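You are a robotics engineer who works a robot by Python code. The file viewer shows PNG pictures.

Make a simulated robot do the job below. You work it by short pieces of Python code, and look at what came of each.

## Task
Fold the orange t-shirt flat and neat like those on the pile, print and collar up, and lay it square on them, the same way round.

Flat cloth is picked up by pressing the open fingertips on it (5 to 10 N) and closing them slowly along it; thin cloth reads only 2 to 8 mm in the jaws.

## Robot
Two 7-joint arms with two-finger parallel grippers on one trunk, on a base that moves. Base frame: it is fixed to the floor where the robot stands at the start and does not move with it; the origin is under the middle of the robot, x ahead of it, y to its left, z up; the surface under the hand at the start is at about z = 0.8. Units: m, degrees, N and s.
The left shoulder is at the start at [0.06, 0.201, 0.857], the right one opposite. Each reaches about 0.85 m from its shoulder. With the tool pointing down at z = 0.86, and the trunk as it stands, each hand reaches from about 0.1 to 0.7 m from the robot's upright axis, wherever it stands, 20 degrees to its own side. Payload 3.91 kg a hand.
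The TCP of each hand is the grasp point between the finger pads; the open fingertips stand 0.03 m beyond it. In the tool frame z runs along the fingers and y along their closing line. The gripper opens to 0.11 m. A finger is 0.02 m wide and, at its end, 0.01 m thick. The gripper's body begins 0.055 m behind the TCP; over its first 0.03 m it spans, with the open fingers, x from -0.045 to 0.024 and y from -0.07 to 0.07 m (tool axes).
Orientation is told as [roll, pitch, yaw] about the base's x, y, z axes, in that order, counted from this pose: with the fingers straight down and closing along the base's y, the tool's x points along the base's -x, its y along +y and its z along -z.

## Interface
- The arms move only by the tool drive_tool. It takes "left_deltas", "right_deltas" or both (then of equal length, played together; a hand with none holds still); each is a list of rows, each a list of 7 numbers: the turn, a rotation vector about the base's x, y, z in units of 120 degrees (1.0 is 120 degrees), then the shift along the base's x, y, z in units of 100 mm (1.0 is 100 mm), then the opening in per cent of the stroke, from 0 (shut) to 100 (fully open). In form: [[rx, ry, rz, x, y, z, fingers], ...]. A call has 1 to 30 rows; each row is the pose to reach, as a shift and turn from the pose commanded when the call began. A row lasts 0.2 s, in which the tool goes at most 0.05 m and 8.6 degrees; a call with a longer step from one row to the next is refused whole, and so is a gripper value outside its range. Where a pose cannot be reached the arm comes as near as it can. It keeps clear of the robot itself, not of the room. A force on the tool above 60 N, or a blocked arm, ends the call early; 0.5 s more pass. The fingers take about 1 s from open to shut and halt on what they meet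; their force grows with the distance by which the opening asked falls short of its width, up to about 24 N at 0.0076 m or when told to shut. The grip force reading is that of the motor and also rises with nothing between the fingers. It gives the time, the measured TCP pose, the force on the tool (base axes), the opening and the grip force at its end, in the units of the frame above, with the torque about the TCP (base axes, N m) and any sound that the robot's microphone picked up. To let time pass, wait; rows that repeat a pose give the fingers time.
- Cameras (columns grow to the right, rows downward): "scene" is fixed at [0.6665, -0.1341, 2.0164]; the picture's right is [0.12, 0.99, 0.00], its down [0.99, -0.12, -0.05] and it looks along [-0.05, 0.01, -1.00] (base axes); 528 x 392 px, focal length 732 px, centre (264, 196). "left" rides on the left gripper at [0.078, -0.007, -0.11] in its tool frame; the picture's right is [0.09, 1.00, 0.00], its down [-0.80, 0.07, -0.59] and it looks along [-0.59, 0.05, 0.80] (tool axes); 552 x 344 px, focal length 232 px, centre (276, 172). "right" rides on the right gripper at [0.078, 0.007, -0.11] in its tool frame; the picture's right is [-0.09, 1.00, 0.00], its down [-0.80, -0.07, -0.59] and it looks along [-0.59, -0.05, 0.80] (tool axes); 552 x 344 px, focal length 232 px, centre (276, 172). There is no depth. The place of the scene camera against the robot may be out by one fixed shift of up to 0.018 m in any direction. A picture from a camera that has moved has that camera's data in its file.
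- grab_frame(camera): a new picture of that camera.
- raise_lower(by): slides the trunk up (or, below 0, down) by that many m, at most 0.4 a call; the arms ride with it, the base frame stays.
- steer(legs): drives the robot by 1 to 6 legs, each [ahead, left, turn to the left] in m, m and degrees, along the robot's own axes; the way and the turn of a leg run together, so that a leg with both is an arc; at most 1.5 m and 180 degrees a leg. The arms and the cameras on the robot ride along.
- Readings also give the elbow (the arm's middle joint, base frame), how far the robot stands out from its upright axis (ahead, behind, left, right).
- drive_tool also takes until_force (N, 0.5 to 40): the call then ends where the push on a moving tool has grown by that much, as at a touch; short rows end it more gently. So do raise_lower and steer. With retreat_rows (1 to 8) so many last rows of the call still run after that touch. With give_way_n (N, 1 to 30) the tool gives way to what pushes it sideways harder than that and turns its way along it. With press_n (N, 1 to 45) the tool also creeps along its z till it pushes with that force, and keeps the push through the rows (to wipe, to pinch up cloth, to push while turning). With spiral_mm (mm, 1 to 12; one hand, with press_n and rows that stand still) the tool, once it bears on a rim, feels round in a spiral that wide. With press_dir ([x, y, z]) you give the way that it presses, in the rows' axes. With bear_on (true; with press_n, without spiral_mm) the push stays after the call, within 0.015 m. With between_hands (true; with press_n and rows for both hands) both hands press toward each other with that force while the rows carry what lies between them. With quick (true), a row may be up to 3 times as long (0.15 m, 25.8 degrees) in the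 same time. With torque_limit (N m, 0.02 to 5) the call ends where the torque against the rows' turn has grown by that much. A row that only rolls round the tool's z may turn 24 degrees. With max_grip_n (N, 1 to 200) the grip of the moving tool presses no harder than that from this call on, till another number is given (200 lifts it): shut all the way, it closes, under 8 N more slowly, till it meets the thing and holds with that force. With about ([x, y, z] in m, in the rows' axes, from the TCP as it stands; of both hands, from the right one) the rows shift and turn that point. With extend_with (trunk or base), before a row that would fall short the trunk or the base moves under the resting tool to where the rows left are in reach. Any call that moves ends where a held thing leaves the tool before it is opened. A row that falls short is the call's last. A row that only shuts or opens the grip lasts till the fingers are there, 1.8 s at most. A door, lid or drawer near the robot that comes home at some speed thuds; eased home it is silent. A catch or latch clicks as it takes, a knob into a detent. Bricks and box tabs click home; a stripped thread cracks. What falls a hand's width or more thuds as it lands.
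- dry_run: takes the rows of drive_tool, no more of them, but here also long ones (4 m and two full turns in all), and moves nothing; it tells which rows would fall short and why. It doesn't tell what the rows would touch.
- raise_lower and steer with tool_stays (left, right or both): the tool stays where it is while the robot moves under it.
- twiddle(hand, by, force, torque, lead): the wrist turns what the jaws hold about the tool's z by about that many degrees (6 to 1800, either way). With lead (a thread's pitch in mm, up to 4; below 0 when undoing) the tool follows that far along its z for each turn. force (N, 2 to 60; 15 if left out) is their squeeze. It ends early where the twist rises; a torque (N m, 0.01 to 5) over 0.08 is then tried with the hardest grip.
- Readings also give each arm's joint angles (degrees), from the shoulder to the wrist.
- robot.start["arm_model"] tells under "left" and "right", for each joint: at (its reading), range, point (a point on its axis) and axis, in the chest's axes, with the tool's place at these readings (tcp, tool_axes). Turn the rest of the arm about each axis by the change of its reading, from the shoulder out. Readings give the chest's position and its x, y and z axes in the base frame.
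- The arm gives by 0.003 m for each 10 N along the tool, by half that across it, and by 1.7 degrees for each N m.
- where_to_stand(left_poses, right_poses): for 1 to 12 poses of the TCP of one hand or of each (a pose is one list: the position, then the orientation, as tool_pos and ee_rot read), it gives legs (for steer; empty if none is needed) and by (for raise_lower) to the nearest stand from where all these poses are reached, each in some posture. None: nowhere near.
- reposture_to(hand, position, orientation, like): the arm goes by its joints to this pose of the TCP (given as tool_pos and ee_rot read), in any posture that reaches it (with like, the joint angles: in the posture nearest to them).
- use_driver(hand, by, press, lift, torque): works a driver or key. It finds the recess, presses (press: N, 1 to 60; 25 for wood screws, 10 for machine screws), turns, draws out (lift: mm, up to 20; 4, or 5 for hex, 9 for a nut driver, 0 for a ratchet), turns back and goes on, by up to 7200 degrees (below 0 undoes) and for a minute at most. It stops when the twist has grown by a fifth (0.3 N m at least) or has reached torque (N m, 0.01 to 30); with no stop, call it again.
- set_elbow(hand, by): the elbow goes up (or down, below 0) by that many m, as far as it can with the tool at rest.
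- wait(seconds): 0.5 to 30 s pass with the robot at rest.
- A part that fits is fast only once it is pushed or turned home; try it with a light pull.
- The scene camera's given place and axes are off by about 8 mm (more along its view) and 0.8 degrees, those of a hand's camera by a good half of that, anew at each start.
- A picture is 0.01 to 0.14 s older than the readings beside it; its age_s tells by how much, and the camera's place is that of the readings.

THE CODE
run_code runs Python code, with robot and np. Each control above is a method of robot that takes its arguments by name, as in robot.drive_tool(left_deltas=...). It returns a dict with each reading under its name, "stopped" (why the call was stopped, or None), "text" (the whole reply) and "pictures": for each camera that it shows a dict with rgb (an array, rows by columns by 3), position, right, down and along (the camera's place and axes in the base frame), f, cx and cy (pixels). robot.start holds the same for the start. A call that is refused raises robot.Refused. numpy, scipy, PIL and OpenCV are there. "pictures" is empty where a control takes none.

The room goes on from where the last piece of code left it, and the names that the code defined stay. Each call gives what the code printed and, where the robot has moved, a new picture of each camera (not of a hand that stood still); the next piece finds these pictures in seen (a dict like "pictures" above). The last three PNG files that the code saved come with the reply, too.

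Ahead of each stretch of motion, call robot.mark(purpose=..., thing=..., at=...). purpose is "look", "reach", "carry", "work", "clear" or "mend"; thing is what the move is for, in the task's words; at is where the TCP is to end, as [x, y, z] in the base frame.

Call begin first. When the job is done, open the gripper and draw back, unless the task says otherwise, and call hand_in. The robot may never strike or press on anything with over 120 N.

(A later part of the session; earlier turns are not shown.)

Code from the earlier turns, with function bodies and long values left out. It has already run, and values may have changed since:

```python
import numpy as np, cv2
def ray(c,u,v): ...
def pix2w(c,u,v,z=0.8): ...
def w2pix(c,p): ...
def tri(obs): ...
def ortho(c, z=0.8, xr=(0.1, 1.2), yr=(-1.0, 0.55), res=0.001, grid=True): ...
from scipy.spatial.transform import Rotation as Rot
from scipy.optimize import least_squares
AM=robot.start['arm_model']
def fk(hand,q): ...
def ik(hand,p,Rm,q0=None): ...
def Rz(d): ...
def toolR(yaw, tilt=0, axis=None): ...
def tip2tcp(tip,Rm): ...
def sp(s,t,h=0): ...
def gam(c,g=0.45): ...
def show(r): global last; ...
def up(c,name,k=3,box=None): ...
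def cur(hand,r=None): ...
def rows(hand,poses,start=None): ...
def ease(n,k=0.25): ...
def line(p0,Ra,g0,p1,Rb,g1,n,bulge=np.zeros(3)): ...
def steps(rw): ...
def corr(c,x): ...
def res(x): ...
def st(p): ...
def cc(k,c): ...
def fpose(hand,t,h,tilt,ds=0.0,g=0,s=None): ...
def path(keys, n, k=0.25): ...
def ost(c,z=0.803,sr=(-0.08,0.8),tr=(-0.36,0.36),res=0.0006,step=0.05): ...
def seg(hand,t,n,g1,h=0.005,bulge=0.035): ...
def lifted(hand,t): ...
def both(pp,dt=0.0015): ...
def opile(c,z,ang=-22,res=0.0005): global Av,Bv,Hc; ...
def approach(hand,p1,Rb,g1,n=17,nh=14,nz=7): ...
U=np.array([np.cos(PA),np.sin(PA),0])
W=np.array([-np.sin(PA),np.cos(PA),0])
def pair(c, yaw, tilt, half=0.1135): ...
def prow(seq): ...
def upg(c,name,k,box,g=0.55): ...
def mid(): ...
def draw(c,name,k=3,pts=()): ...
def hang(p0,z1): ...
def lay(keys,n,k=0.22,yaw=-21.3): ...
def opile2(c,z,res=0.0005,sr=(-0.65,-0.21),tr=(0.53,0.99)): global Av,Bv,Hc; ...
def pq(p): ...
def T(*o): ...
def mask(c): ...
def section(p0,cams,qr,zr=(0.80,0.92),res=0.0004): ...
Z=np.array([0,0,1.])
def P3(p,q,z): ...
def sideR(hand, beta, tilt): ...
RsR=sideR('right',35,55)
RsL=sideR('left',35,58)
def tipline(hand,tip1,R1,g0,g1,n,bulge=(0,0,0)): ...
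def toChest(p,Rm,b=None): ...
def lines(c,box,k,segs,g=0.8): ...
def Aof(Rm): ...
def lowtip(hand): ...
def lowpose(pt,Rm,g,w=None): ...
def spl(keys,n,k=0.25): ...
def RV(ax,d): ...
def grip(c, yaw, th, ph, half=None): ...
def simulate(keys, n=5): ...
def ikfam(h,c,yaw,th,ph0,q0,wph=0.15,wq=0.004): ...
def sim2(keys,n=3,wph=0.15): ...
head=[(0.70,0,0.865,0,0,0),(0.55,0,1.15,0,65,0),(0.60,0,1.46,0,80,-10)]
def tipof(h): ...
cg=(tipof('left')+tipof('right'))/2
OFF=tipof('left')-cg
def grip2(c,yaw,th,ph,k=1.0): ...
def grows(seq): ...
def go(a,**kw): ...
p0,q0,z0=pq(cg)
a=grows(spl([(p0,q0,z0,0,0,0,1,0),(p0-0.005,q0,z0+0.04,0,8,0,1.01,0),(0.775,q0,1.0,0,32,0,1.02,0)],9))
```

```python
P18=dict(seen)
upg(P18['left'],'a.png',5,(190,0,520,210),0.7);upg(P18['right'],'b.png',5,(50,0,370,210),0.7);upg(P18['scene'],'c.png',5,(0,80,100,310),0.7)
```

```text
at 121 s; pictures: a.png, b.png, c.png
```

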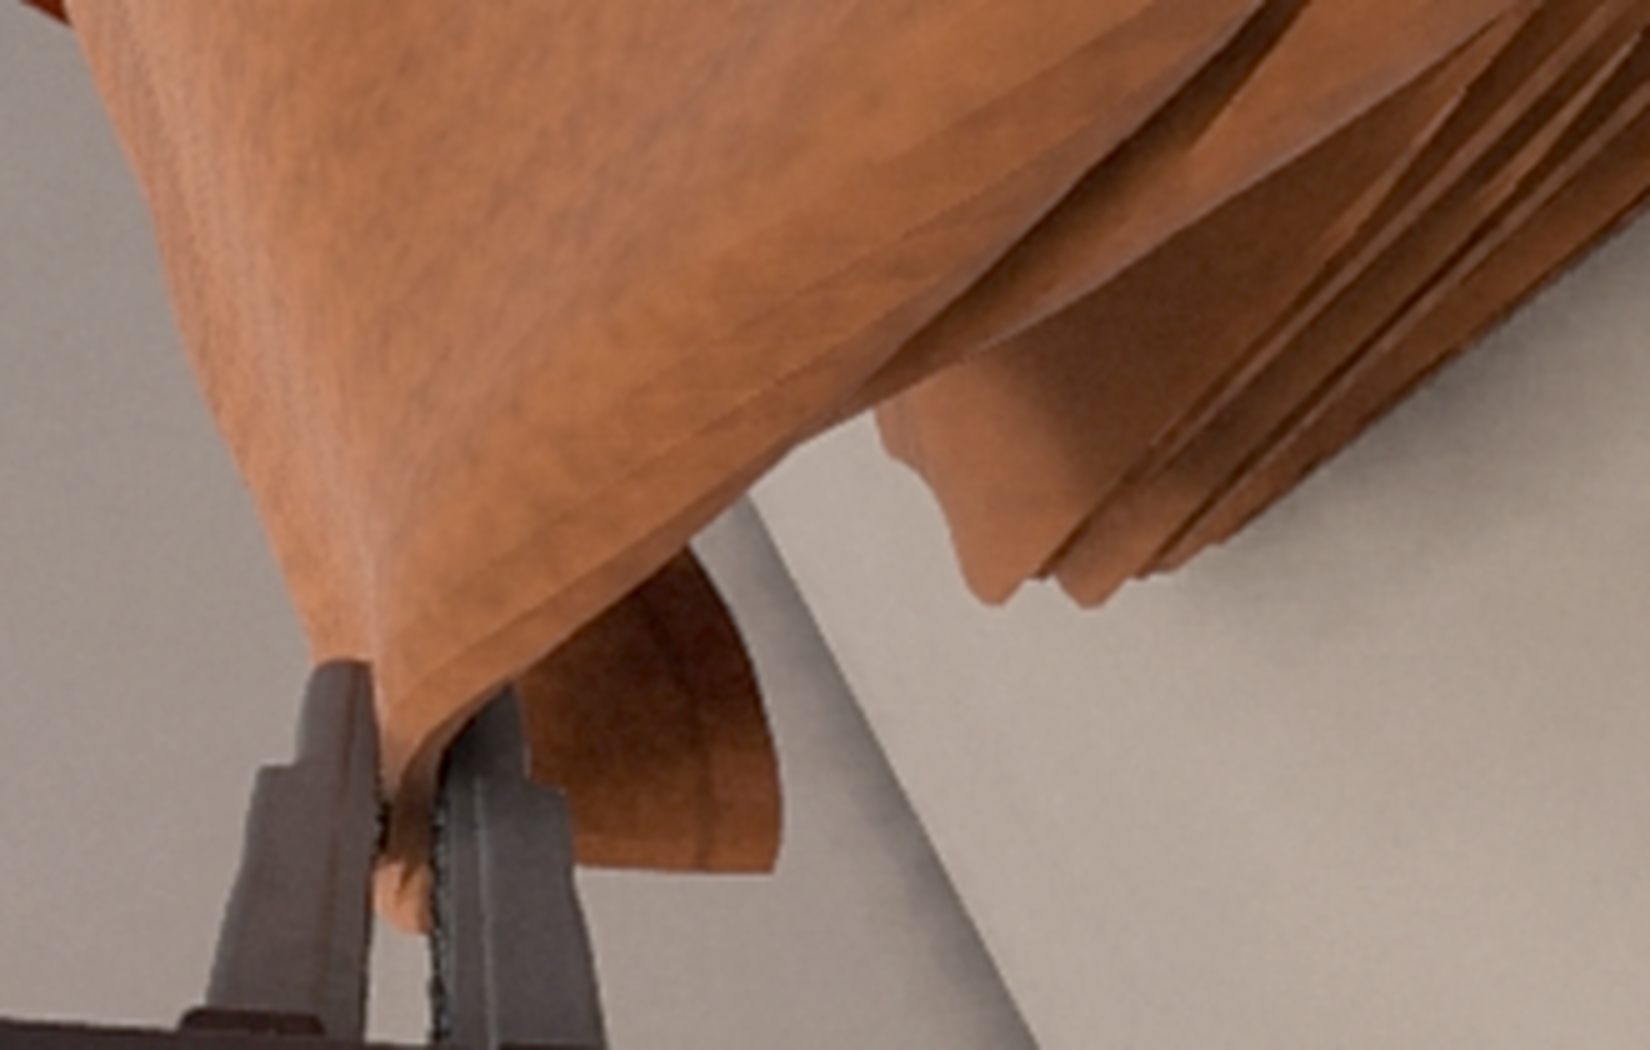

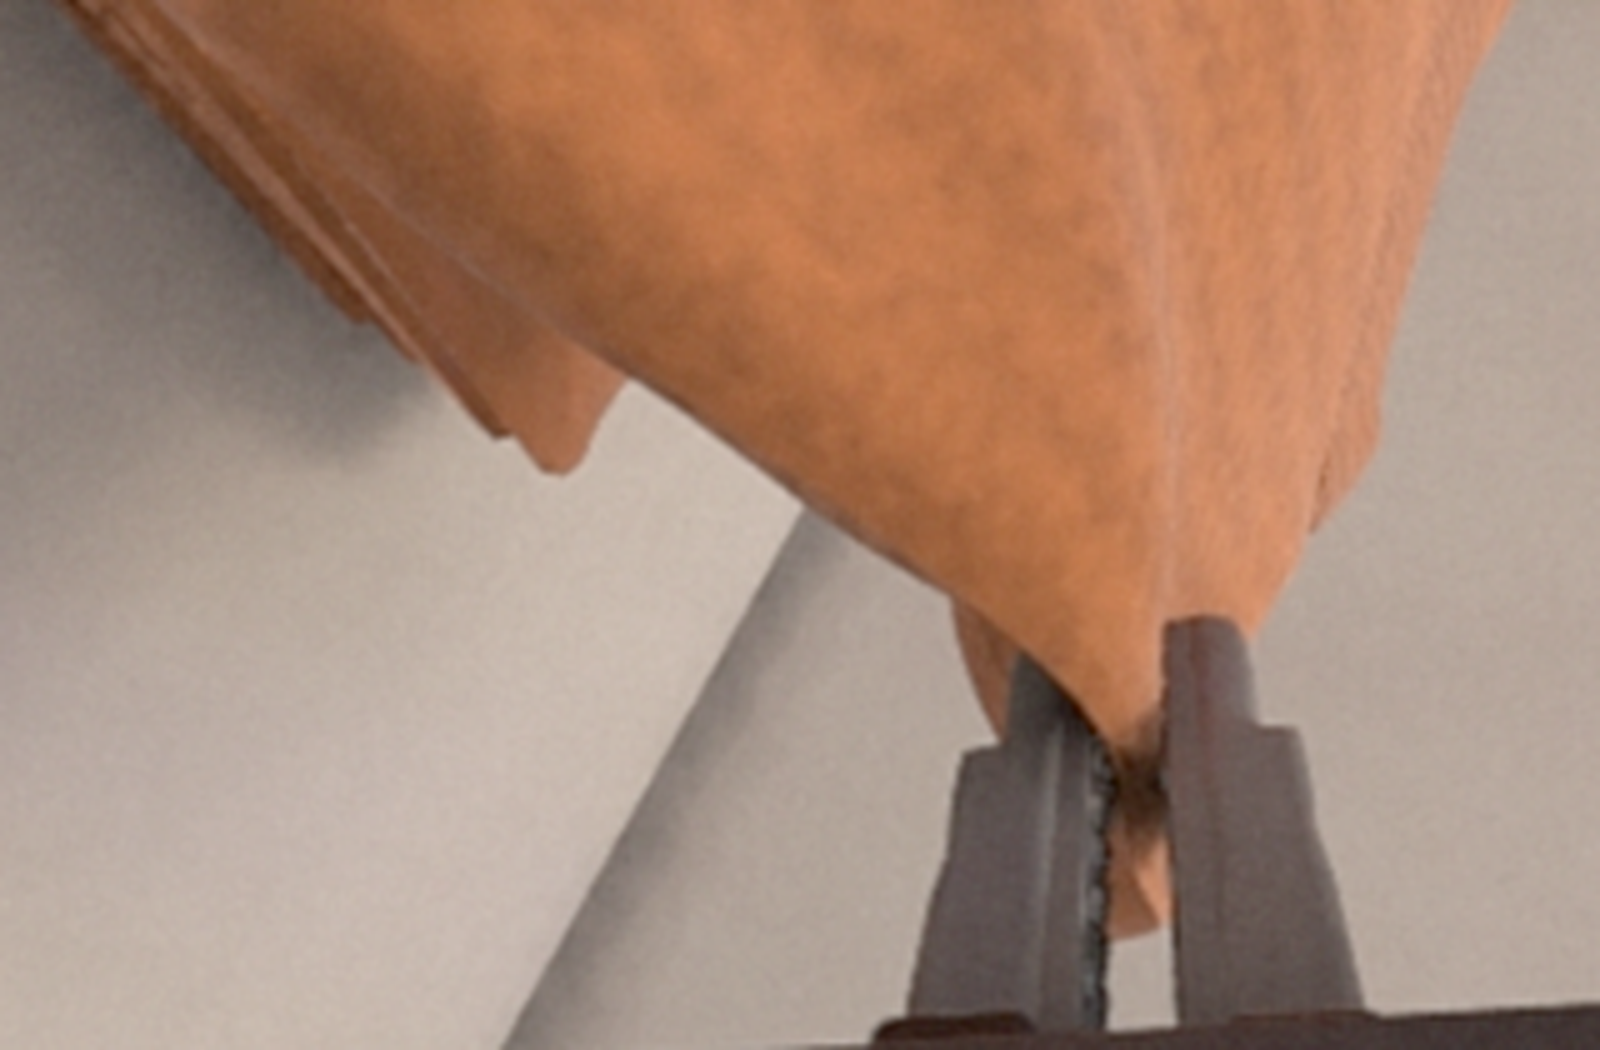

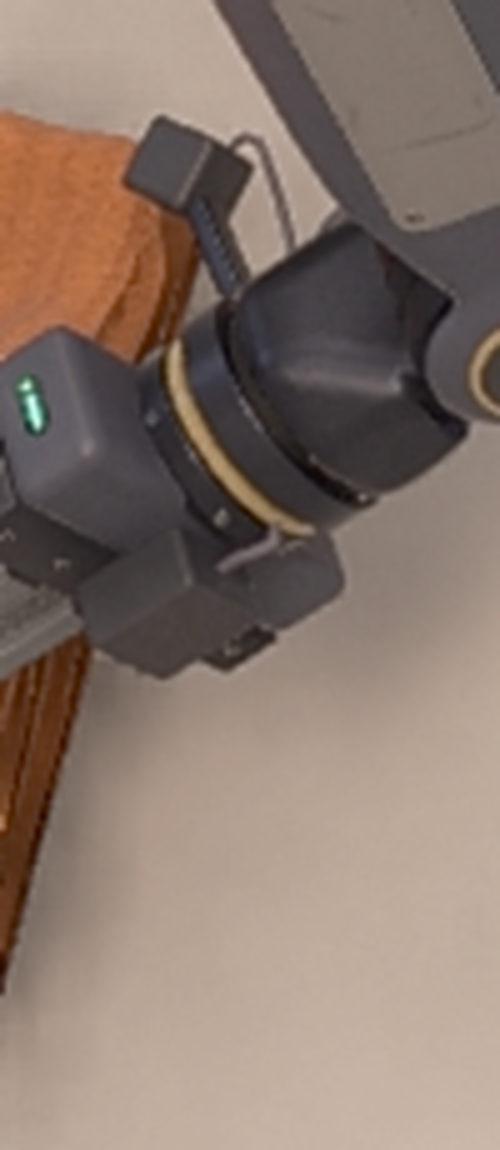

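```python
a=grows(spl([(0.775,q0,1.0,0,32,0,1.02,0),(0.812,q0,0.935,0,16,10,1.01,0),(0.828,q0,0.896,0,6,18,0.99,0)],9))
robot.mark(purpose='mend',thing='orange t-shirt: let the hem half out of the jaws',at=list(map(float,grip2(P3(0.828,q0,0.896),0,6,18)[0][0])))
r=go(a)
if r:
    out={}
    for h,sg in(('left',-1),('right',1)):
        lt=lowtip(h);Rm=cur(h)[1]
        out[h+'_deltas']=rows(h,[lowpose(lt+sg*W*0.001*i,Rm,g,w) for i,(g,w) in enumerate([(12,0.008),(20,0.012),(28,0.020),(30,0.028),(30,0.033),(30,0.033)])])
    r=robot.drive_tool(**out);show(r)
```

```text
((np.float64(0.0164), np.float64(4.92)), (np.float64(0.0173), np.float64(4.92))) every row is in reach
stopped: None t 123.8
left [0.6497, -0.5405, 0.9054] [-76.7, 5.4, 11.9] F [-0.4, 0.0, 0.1] w 0.0067 g 15.3 q [5.9, 77.0, -29.7, 62.3, 102.9, 74.5, -44.4]
right [0.5412, -0.8676, 0.9005] [73.2, 5.1, -54.8] F [0.1, 0.6, -0.3] w 0.0062 g 14.7 q [28.8, 75.9, 18.8, 57.0, 53.6, 48.4, -33.3]
base [-0.0408, -0.4553, -21.3] chest [-0.0377, -0.4541, 1.1366]
stopped: None t 130.1
left [0.6505, -0.548, 0.9183] [-76.2, 5.5, 11.9] F [-0.1, 0.6, 0.0] w 0.0312 g 0.1 q [3.8, 75.7, -31.1, 63.3, 103.6, 74.2, -43.0]
right [0.5473, -0.8622, 0.9137] [73.1, 5.3, -54.8] F [-0.3, -0.1, -0.4] w 0.0329 g 0.2 q [27.7, 74.4, 18.9, 57.9, 53.8, 47.6, -32.0]
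base [-0.0408, -0.4553, -21.3] chest [-0.0376, -0.4541, 1.1358]
at 130 s; pictures: scene, right, left
```

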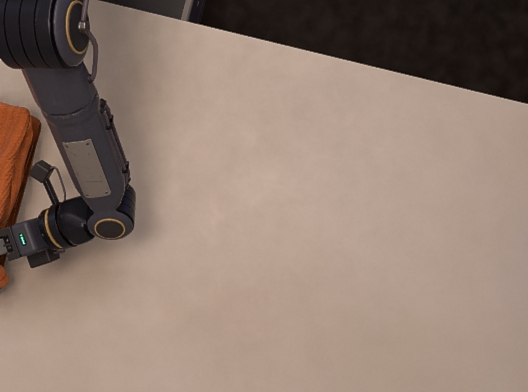

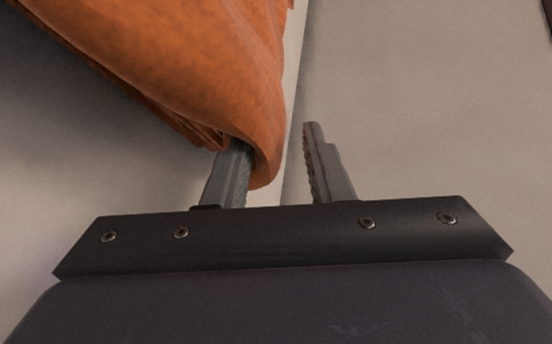

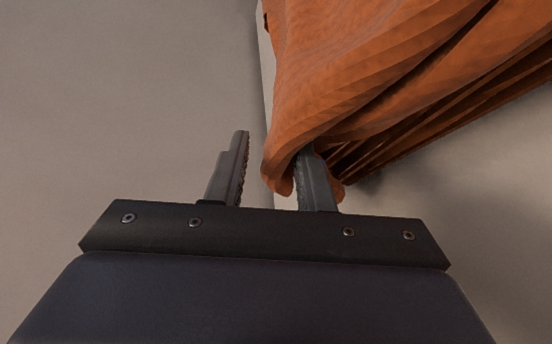

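```python
P19=dict(seen)
upg(P19['left'],'a.png',7,(235,60,455,215),0.6);upg(P19['right'],'b.png',7,(130,60,350,215),0.6)
```

```text
at 130 s; pictures: a.png, b.png
```

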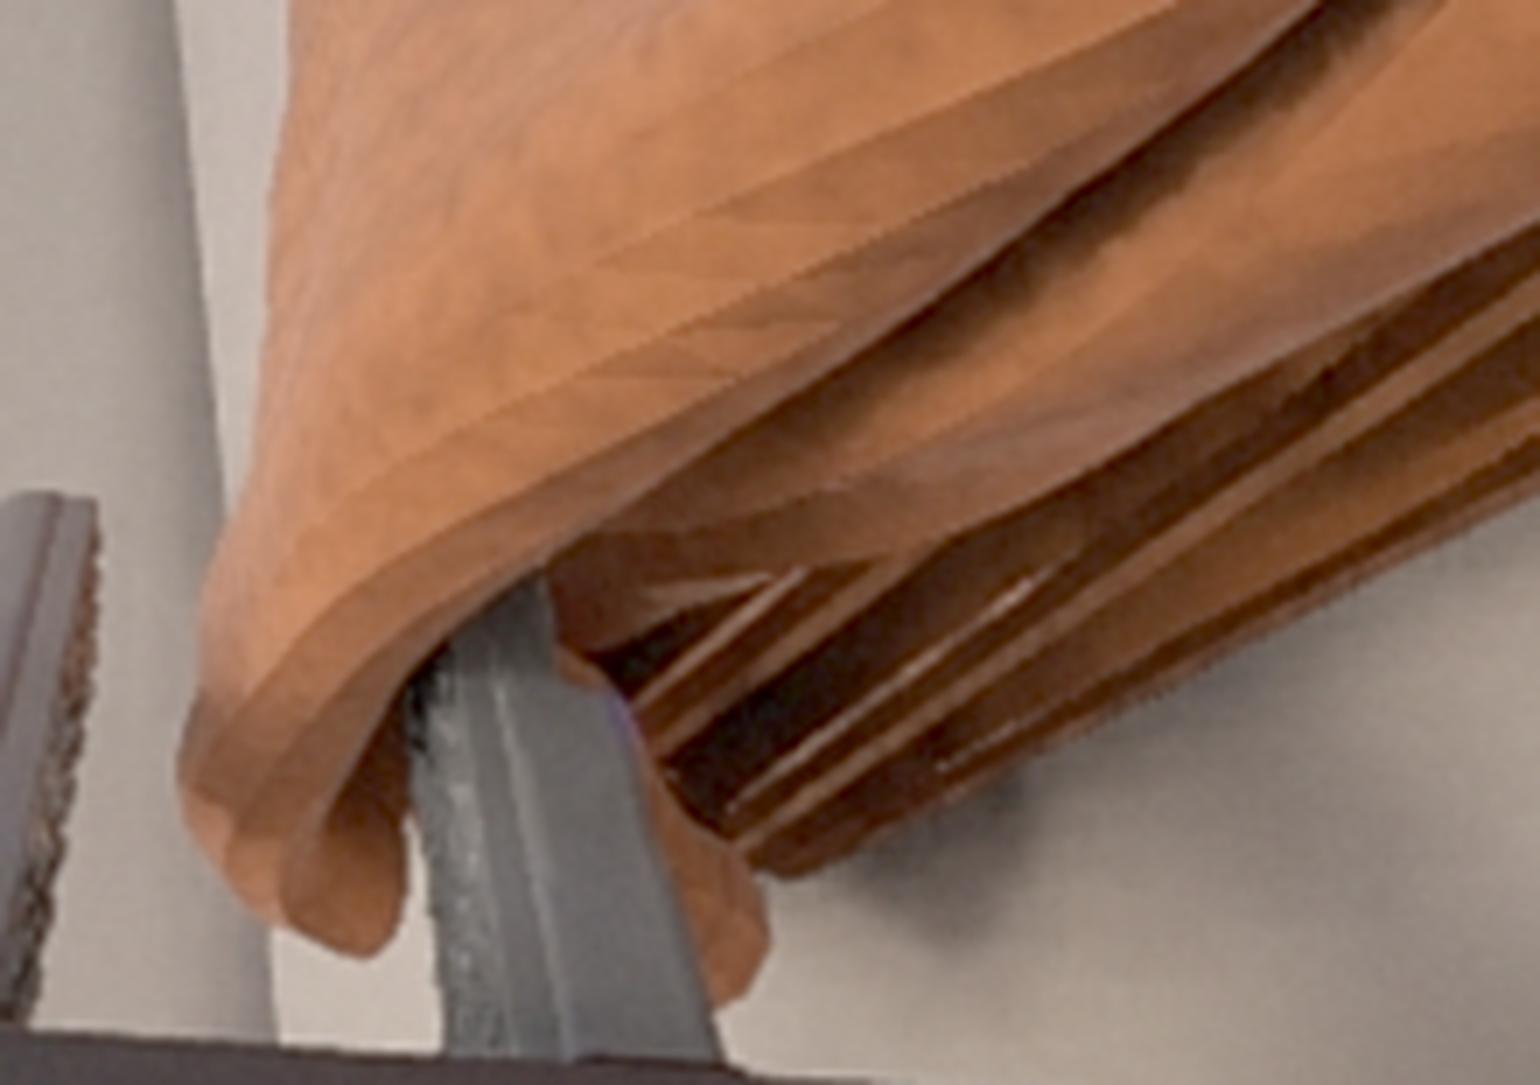

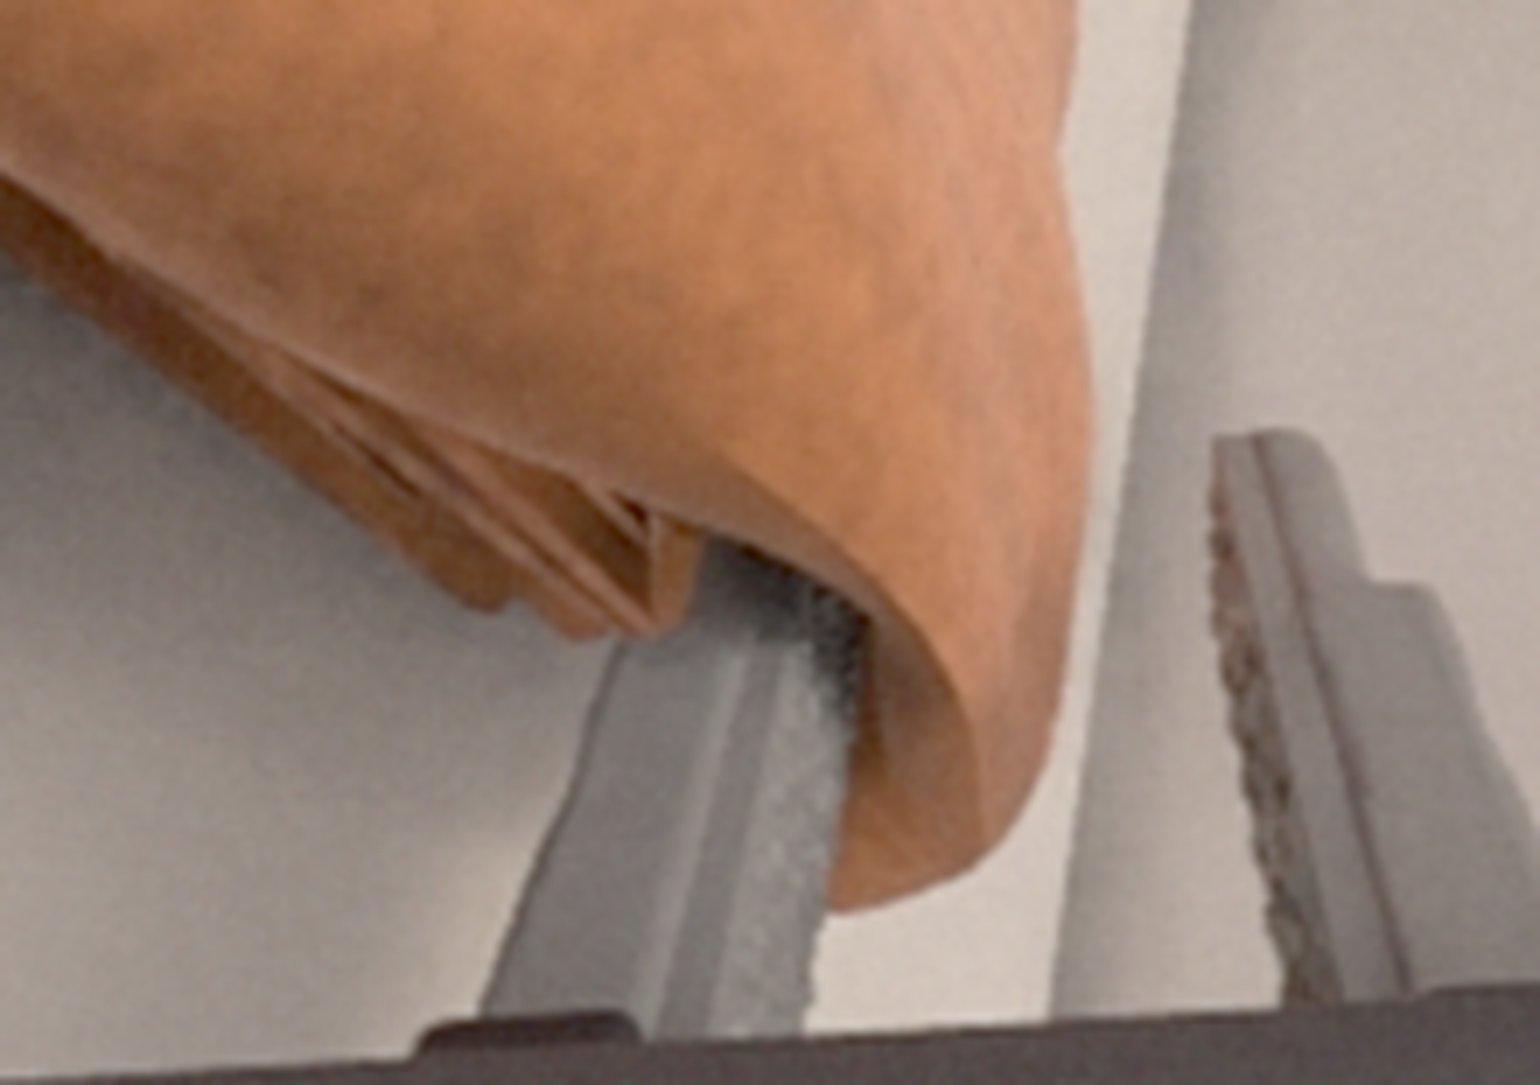

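```python
from PIL import Image
P20={}
for c in ['scene','left','right']:
    r=robot.grab_frame(camera=c)
    P20[c]=r['pictures'][c]
for c in ['left','right','scene']:
    im=Image.fromarray(P20[c]['rgb']); im=im.resize((im.width*2,im.height*2),Image.LANCZOS); im.save(f'/tmp/p20_{c}.png')
```

```text
at 132 s; pictures: p20_left.png, p20_right.png, p20_scene.png
```

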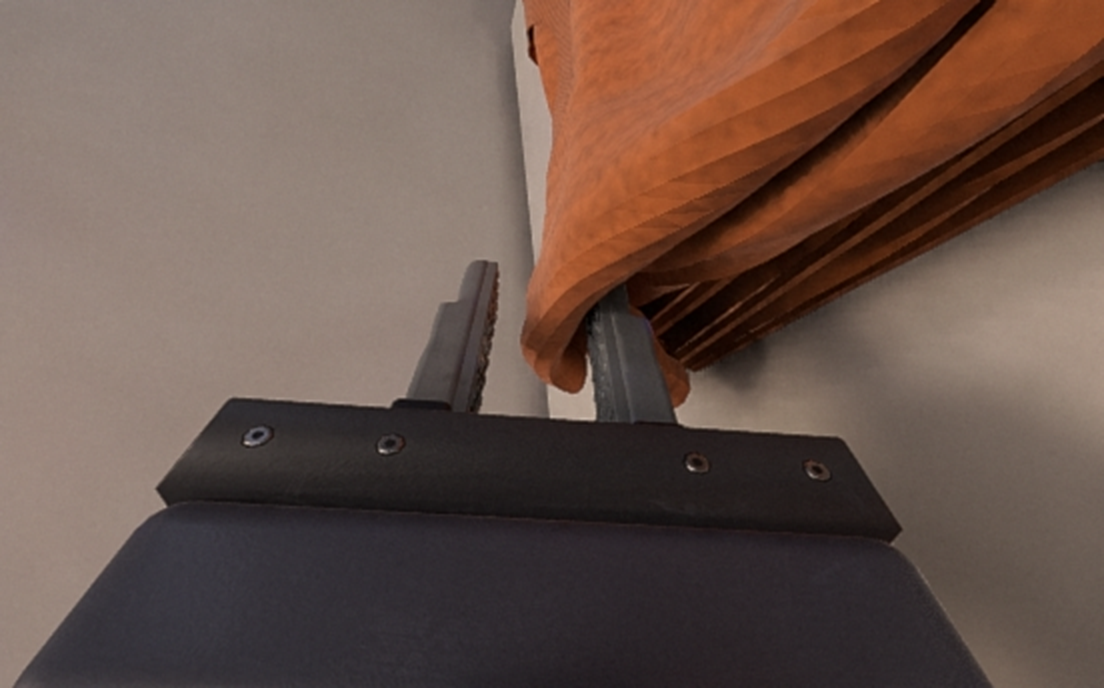

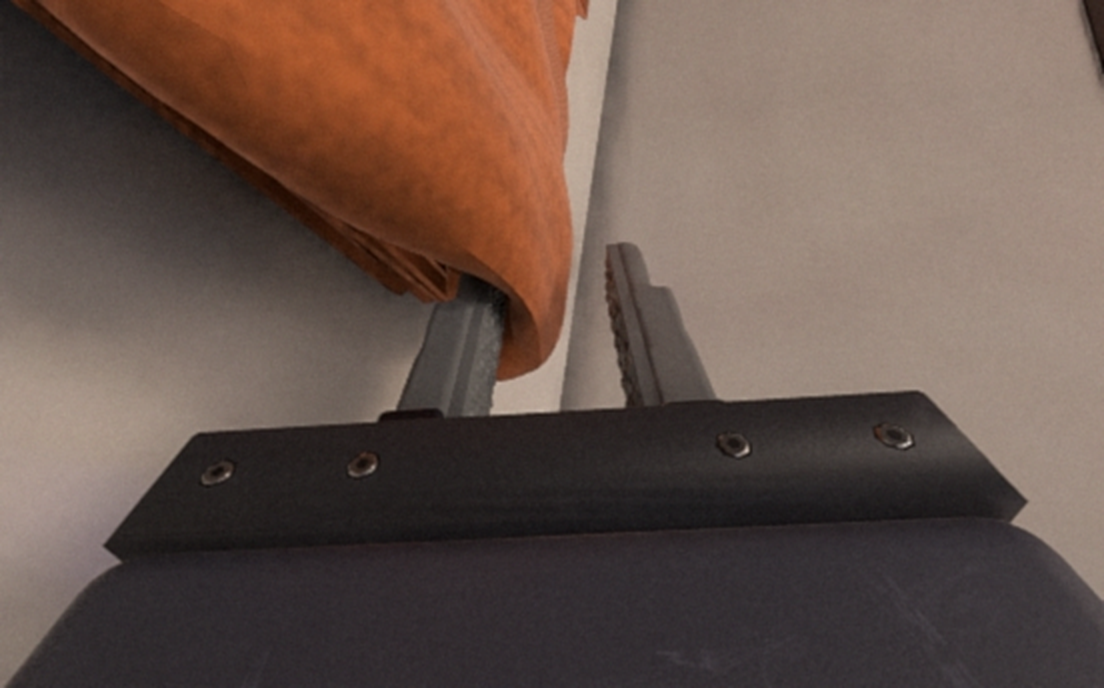

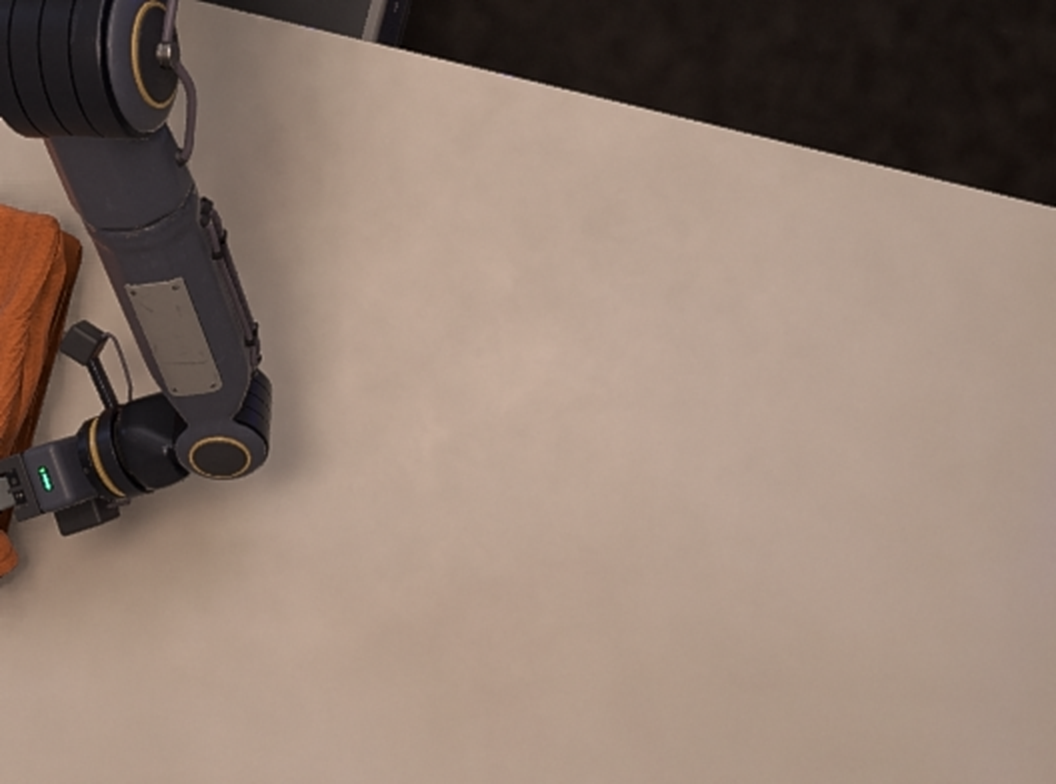

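```python
def zoom(pic,box,k=6,g=0.6):
    a=(255*(pic['rgb']/255.)**g).astype(np.uint8)
    im=Image.fromarray(a).crop(box);return im.resize((im.width*k,im.height*k),Image.BICUBIC)
zoom(P20['left'],(230,80,420,220)).save('/tmp/zl.png')
zoom(P20['right'],(140,80,330,220)).save('/tmp/zr.png')
for h in('left','right'):
    print(h,'low tip',pq(lowtip(h)),lowtip(h)[2],'tip',pq(tipof(h)),tipof(h)[2], 'z axis',cur(h)[1][:,2]@U,cur(h)[1][:,2]@W,cur(h)[1][2,2],'A',Aof(cur(h)[1])@U,Aof(cur(h)[1])@W,Aof(cur(h)[1])[2])
    print(last[h+'_joint angles'])
```

```text
left low tip [ 0.8183 -0.2939  0.8961] 0.8960969925171999 tip [ 0.8215 -0.2962  0.9112] 0.911176941094287 z axis 0.5155040756900475 -0.8233346997141149 -0.23743529685709808 A 0.20901495855286578 -0.14790089780298882 0.9666633703260995
[3.8, 75.7, -31.1, 63.3, 103.6, 74.2, -43.0]
right low tip [ 0.8365 -0.5804  0.8893] 0.8893439273925167 tip [ 0.8403 -0.5772  0.905 ] 0.9050162193805334 z axis 0.502869113132823 0.8144543802136531 -0.2894593539822162 A 0.2334719897003653 0.1944476100608525 0.9527229172046693
[27.7, 74.4, 18.9, 57.9, 53.8, 47.6, -32.0]
at 132 s; pictures: zl.png, zr.png
```

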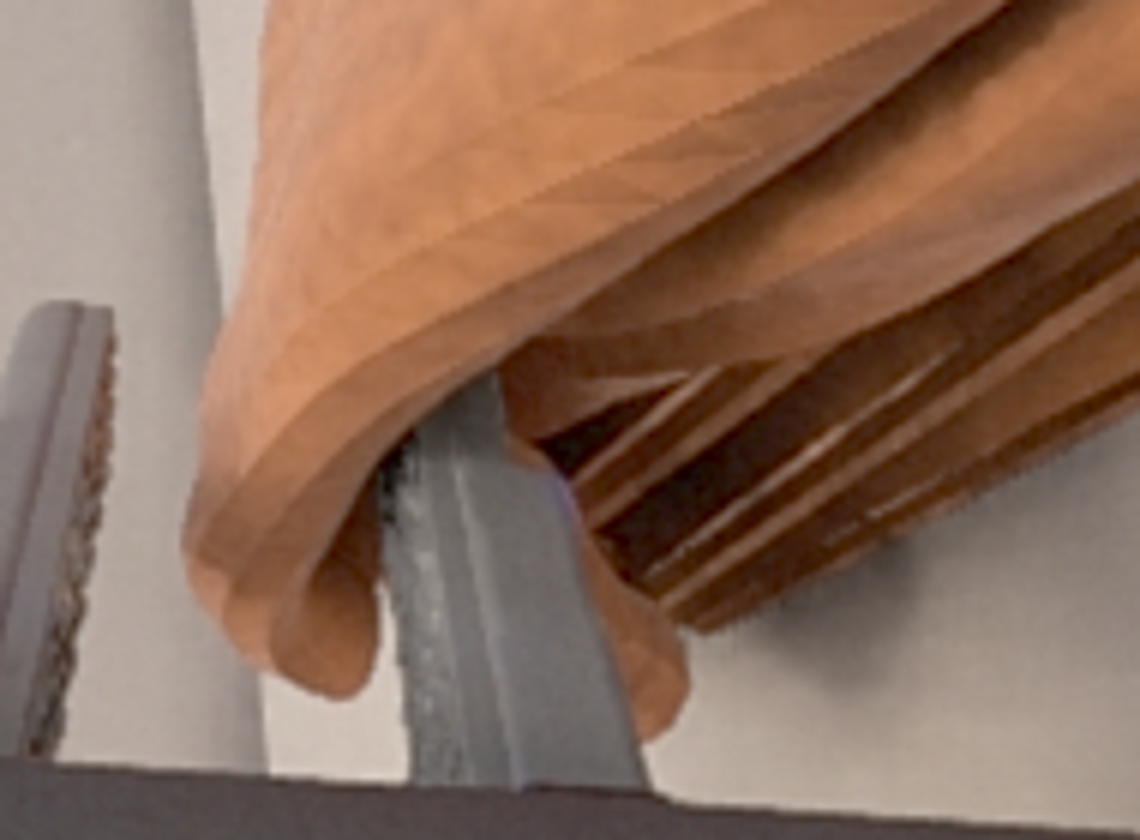

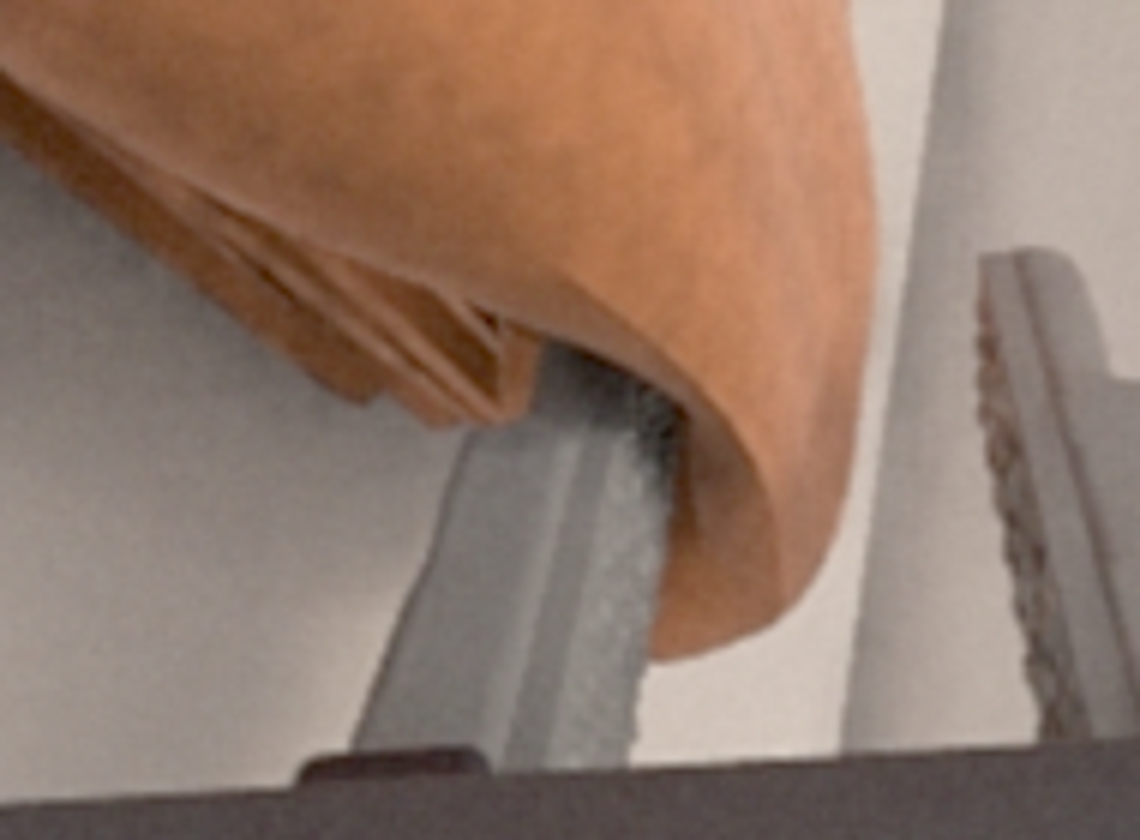

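```python
for h in('left','right'):
    print(h,np.array(AM[h]['range']).tolist())
    print(np.round(AM[h]['point'],3).tolist()); print(np.round(AM[h]['axis'],2).tolist(), AM[h]['at'])
    p,Rm=cur(h);print('U in tool',Rm.T@U,'Z in tool',Rm.T@Z,'W in tool',Rm.T@W)
    print(fk(h,np.array(last[h+'_joint angles'])))
print(last['text'])
```

```text
left [[-129.0, 129.0], [-84.0, 118.0], [-147.0, 147.0], [2.0, 152.0], [-164.0, 164.0], [-115.0, 115.0], [-172.0, 172.0]]
[[0.059, 0.147, -0.151], [0.059, 0.202, 0.0], [0.099, 0.201, 0.093], [0.194, 0.2, 0.31], [0.272, 0.15, 0.346], [0.439, 0.043, 0.421], [0.44, 0.043, 0.351]]
[[-0.0, 0.34, 0.94], [0.62, 0.73, -0.27], [-0.4, 0.01, -0.92], [0.6, 0.76, -0.26], [-0.79, 0.5, -0.36], [0.54, 0.84, 0.0], [-0.01, 0.0, 1.0]] [-38.61, 30.9, -2.04, 49.83, -16.08, 110.65, 32.55]
U in tool [-0.83100439 -0.20901496  0.51550408] Z in tool [ 0.09584575 -0.96666337 -0.2374353 ] W in tool [-0.54794644  0.1479009  -0.8233347 ]
(array([ 0.67526571,  0.16122743, -0.2147366 ]), array([[-0.83501612, -0.20303418,  0.51142174],
       [-0.54260548,  0.14943821, -0.82660392],
       [ 0.09139878, -0.96770158, -0.23494769]]), [array([ 0.0588,  0.1467, -0.151 ]), array([5.85984787e-02, 2.02041416e-01, 1.84844118e-04]), array([0.15654581, 0.21677458, 0.02163887]), array([0.38527571, 0.25110939, 0.0716466 ]), array([ 0.44450135,  0.27653894, -0.00458345]), array([ 0.57037778,  0.33064053, -0.16652895]), array([ 0.60621577,  0.27281157, -0.18300986])])
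right [[-129.0, 129.0], [-84.0, 118.0], [-147.0, 147.0], [2.0, 152.0], [-164.0, 164.0], [-115.0, 115.0], [-172.0, 172.0]]
[[0.059, -0.146, -0.151], [0.059, -0.201, 0.0], [0.081, -0.234, 0.094], [0.134, -0.31, 0.311], [0.224, -0.323, 0.354], [0.414, -0.349, 0.444], [0.414, -0.349, 0.374]]
[[0.0, 0.34, -0.94], [-0.05, 0.94, 0.34], [0.22, -0.32, 0.92], [-0.03, 0.94, 0.34], [0.9, -0.13, 0.43], [0.14, 0.99, -0.0], [0.0, -0.0, -1.0]] [-2.69, 13.07, -1.05, 50.65, -22.03, 115.15, -7.94]
U in tool [-0.83223403  0.23347199  0.50286911] Z in tool [ 0.09237059  0.95272292 -0.28945935] W in tool [0.54667558 0.19444761 0.81445438]
(array([ 0.69203808, -0.16843489, -0.21855324]), array([[-0.82955596,  0.23002829,  0.50885132],
       [ 0.5514489 ,  0.19383065,  0.8113814 ],
       [ 0.08801269,  0.95368728, -0.2876403 ]]), [array([ 0.0588, -0.1457, -0.1508]), array([ 0.05859355, -0.20082777,  0.00048988]), array([ 0.14501646, -0.25281767,  0.01076117]), array([ 0.34675978, -0.37409459,  0.03462855]), array([ 0.42385516, -0.36150875, -0.02751057]), array([ 0.58776129, -0.33478115, -0.15955729]), array([ 0.62341504, -0.27801515, -0.17971864])])
time_s: 130.1
left_tool_pos: [0.6505, -0.548, 0.9183]
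left_ee_rot: [-76.2, 5.5, 11.9]
left_contact_force: [-0.1, 0.6, 0.0]
left_wrist_torque: [-0.02, -0.04, 0.0]
left_grip_width: 0.0312
left_grasp_force: 0.1
left_joint angles: [3.8, 75.7, -31.1, 63.3, 103.6, 74.2, -43.0]
left_elbow: [0.41, -0.359, 1.207]
right_tool_pos: [0.5473, -0.8622, 0.9137]
right_ee_rot: [73.1, 5.3, -54.8]
right_contact_force: [-0.3, -0.1, -0.4]
right_wrist_torque: [0.01, -0.04, 0.0]
right_grip_width: 0.0329
right_grasp_force: 0.2
right_joint angles: [27.7, 74.4, 18.9, 57.9, 53.8, 47.6, -32.0]
right_elbow: [0.149, -0.928, 1.17]
left joints allow a turn about the tool's z of: [130.0, -210.0]
right joints allow a turn about the tool's z of: [210.0, -190.0]
trunk travel left (down, up): [-0.581, 0.009]
robot x, y, heading: [-0.0408, -0.4553, -21.3]
stands out: [0.72, 0.29, 0.39, 0.45]
chest position: [-0.0376, -0.4541, 1.1358]
chest axes: [[0.9326, -0.3609, -0.003], [0.3609, 0.9326, 0.0002], [0.0028, -0.0013, 1.0]]
at 132 s; pictures: none, as the robot has not moved
```

```python
UJ=np.array([-0.853,0,0.522]);NJ={'left':np.array([0,-1.,0]),'right':np.array([0,1.,0])}
ZC=1.136
def clothang(h,Rm,psi):
    A=Rz(psi).T;u=A@Rm@UJ;n=A@Rm@NJ[h]
    th=np.degrees(np.arctan2(u[2],u[0]))%360;th=th-360 if th>270 else th
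    sg=1 if h=='left' else -1
    dev=np.degrees(np.arcsin(u[1]))*sg  # >0: collar direction leans outward
    n0=np.array([-np.sin(np.radians(th)),0,np.cos(np.radians(th))]);out=np.cross(n0,u)*sg
    ph=np.degrees(np.arctan2(n@out,n@n0))
    return th,dev,ph
def chain(h,keys,q0,half=0.15,wq=0.06,verbose=True):
    # keys: ahead,left,z,psi,theta,wth,ph,wph
    m=AM[h];lo,hi=np.array(m['range']).T;sg=1 if h=='left' else -1;N=len(keys)
    def f(x):
        Q=x.reshape(N,7);out=[];qp=q0
        for q,k in zip(Q,keys):
            a,b,pts=fk(h,q);tip=np.array([k[0],k[1],k[2]-ZC])+Rz(k[3])@np.array([0,sg*half,0])
            th,dev,ph=clothang(h,b,k[3])
            out+= [*( (a+0.03*b[:,2]-tip)*2000),(th-k[4])*k[5],dev*k[5]*0.7,(ph-k[6])*k[7],*((q-qp)*wq),max(0,25-q[3])*2];qp=q
        return np.array(out)
    x0=[];q=q0
    for k in keys:
        def g(qq):
            a,b,pts=fk(h,qq);tip=np.array([k[0],k[1],k[2]-ZC])+Rz(k[3])@np.array([0,sg*half,0]);th,dev,ph=clothang(h,b,k[3])
            return np.r_[(a+0.03*b[:,2]-tip)*2000,(th-k[4])*k[5],dev*k[5]*0.7,(ph-k[6])*k[7],(qq-q)*wq,max(0,25-qq[3])*2]
        q=least_squares(g,np.clip(q,lo+8.1,hi-8.1),bounds=(lo+8,hi-8),max_nfev=60).x;x0.append(q)
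    Q=np.array(x0)
    if verbose:
        for q,k in zip(Q,keys):
            a,b,pts=fk(h,q);tip=np.array([k[0],k[1],k[2]-ZC])+Rz(k[3])@np.array([0,sg*half,0])
            print(h[0],np.round(k[:5],2).tolist(),q.round().astype(int).tolist(),'e%.0f'%(np.linalg.norm(a+0.03*b[:,2]-tip)*1000),'th/dev/ph',np.round(clothang(h,b,k[3])).tolist(),'z',b[:,2].round(2).tolist(),'el',(pts[3]+[0,0,ZC]).round(2).tolist())
    return Q
def interp(keys,n):
    K=np.array(keys,float);return [K[i]+(K[i+1]-K[i])*e for i in range(len(K)-1) for e in np.linspace(0,1,n+1)[1:]]
for h in('left','right'): print(clothang(h,Rz(21.3)@cur(h)[1],0))
keys=[(0.69,0,0.9,0,13,0.3,0,0.1),(0.55,0,1.15,0,65,0.3,0,0.1),(0.6,0,1.46,0,80,0.2,0,0.1),(0.66,-0.1,1.42,35,85,0.2,0,0.1),(0.55,-0.12,1.15,40,105,0.2,10,0.1),(0.46,-0.15,0.98,45,130,0.3,30,0.1),(0.42,-0.15,0.84,45,160,0.5,40,0.1)]
for h in('left','right'): Q=chain(h,interp(keys,2),np.array(last[h+'_joint angles']))
```

```text
(np.float64(-11.876831882779811), np.float64(1.9601111275143226), np.float64(-8.552951004245456))
(np.float64(-13.303417243341642), np.float64(2.5541244377351133), np.float64(-11.176539058886751))
l [0.62, 0.0, 1.02, 0.0, 39.0] [12, 74, -22, 67, 107, 106, -86] e0 th/dev/ph [37.0, -3.0, 5.0] z [0.34, -0.87, 0.35] el [0.38, 0.3, 1.2]
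l [0.55, 0.0, 1.15, 0.0, 65.0] [16, 55, -8, 85, 92, 107, -113] e0 th/dev/ph [64.0, -2.0, 2.0] z [0.19, -0.87, 0.46] el [0.32, 0.34, 1.29]
l [0.57, 0.0, 1.3, 0.0, 72.5] [12, 42, -4, 78, 99, 101, -103] e0 th/dev/ph [73.0, 1.0, -0.0] z [0.16, -0.85, 0.51] el [0.28, 0.33, 1.36]
l [0.6, 0.0, 1.46, 0.0, 80.0] [7, 36, -1, 62, 104, 90, -91] e0 th/dev/ph [81.0, 3.0, -5.0] z [0.17, -0.82, 0.54] el [0.25, 0.32, 1.39]
l [0.63, -0.05, 1.44, 17.5, 82.5] [2, 32, -1, 73, 103, 85, -102] e0 th/dev/ph [83.0, -2.0, 9.0] z [0.19, -0.84, 0.5] el [0.24, 0.31, 1.4]
l [0.66, -0.1, 1.42, 35.0, 85.0] [-6, 29, 0, 86, 110, 73, -122] e0 th/dev/ph [86.0, -3.0, 17.0] z [0.31, -0.82, 0.49] el [0.22, 0.29, 1.42]
l [0.6, -0.11, 1.28, 37.5, 95.0] [-3, 33, -2, 106, 108, 84, -150] e0 th/dev/ph [95.0, -5.0, 18.0] z [0.29, -0.86, 0.42] el [0.24, 0.29, 1.41]
l [0.55, -0.12, 1.15, 40.0, 105.0] [0, 45, -7, 111, 93, 90, -164] e0 th/dev/ph [103.0, -10.0, 31.0] z [0.13, -0.95, 0.28] el [0.3, 0.28, 1.36]
l [0.5, -0.14, 1.06, 42.5, 117.5] [4, 54, -2, 104, 70, 84, -164] e0 th/dev/ph [116.0, -8.0, 53.0] z [-0.2, -0.98, 0.1] el [0.33, 0.29, 1.32]
l [0.46, -0.15, 0.98, 45.0, 130.0] [10, 61, 10, 102, 50, 68, -164] e0 th/dev/ph [130.0, -3.0, 66.0] z [-0.39, -0.92, -0.11] el [0.35, 0.31, 1.27]
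l [0.44, -0.15, 0.91, 45.0, 145.0] [19, 66, 21, 106, 33, 47, -164] e0 th/dev/ph [145.0, -0.0, 66.0] z [-0.37, -0.87, -0.33] el [0.35, 0.34, 1.23]
l [0.42, -0.15, 0.84, 45.0, 160.0] [25, 73, 26, 112, 17, 23, -164] e0 th/dev/ph [160.0, 1.0, 62.0] z [-0.26, -0.81, -0.53] el [0.35, 0.37, 1.18]
r [0.62, 0.0, 1.02, 0.0, 39.0] [44, 79, 40, 66, 53, 73, -79] e0 th/dev/ph [37.0, -4.0, 5.0] z [0.32, 0.88, 0.34] el [0.3, -0.44, 1.12]
r [0.55, 0.0, 1.15, 0.0, 65.0] [49, 71, 51, 78, 50, 80, -97] e0 th/dev/ph [65.0, -1.0, 9.0] z [0.09, 0.85, 0.51] el [0.27, -0.47, 1.16]
r [0.57, 0.0, 1.3, 0.0, 72.5] [45, 58, 60, 75, 58, 73, -93] e0 th/dev/ph [73.0, 0.0, 3.0] z [0.11, 0.85, 0.52] el [0.26, -0.45, 1.24]
r [0.6, 0.0, 1.46, 0.0, 80.0] [37, 49, 64, 61, 61, 65, -86] e0 th/dev/ph [80.0, 3.0, -4.0] z [0.16, 0.82, 0.54] el [0.26, -0.42, 1.29]
r [0.63, -0.05, 1.44, 17.5, 82.5] [28, 59, 59, 39, 57, 70, -78] e0 th/dev/ph [81.0, 10.0, -24.0] z [0.23, 0.78, 0.58] el [0.31, -0.39, 1.26]
r [0.66, -0.1, 1.42, 35.0, 85.0] [22, 65, 56, 25, 56, 64, -72] e0 th/dev/ph [82.0, 22.0, -49.0] z [0.41, 0.69, 0.6] el [0.34, -0.36, 1.23]
r [0.6, -0.11, 1.28, 37.5, 95.0] [28, 78, 58, 25, 56, 88, -81] e0 th/dev/ph [88.0, 16.0, -40.0] z [0.15, 0.73, 0.67] el [0.35, -0.37, 1.15]
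r [0.55, -0.12, 1.15, 40.0, 105.0] [33, 91, 58, 25, 53, 104, -94] e0 th/dev/ph [96.0, 14.0, -39.0] z [0.02, 0.7, 0.72] el [0.34, -0.37, 1.07]
r [0.5, -0.14, 1.06, 42.5, 117.5] [41, 102, 71, 30, 38, 107, -111] e0 th/dev/ph [108.0, 9.0, -51.0] z [0.03, 0.63, 0.77] el [0.31, -0.38, 1.0]
r [0.46, -0.15, 0.98, 45.0, 130.0] [50, 110, 67, 37, 39, 107, -130] e0 th/dev/ph [115.0, 5.0, -68.0] z [0.15, 0.54, 0.83] el [0.26, -0.39, 0.95]
r [0.44, -0.15, 0.91, 45.0, 145.0] [53, 110, 37, 55, 77, 107, -154] e0 th/dev/ph [121.0, 15.0, -94.0] z [0.48, 0.2, 0.86] el [0.25, -0.4, 0.94]
r [0.42, -0.15, 0.84, 45.0, 160.0] [54, 110, 29, 86, 119, 107, -158] e0 th/dev/ph [147.0, 43.0, -141.0] z [0.84, -0.35, 0.41] el [0.25, -0.4, 0.94]
at 132 s; pictures: none, as the robot has not moved
```

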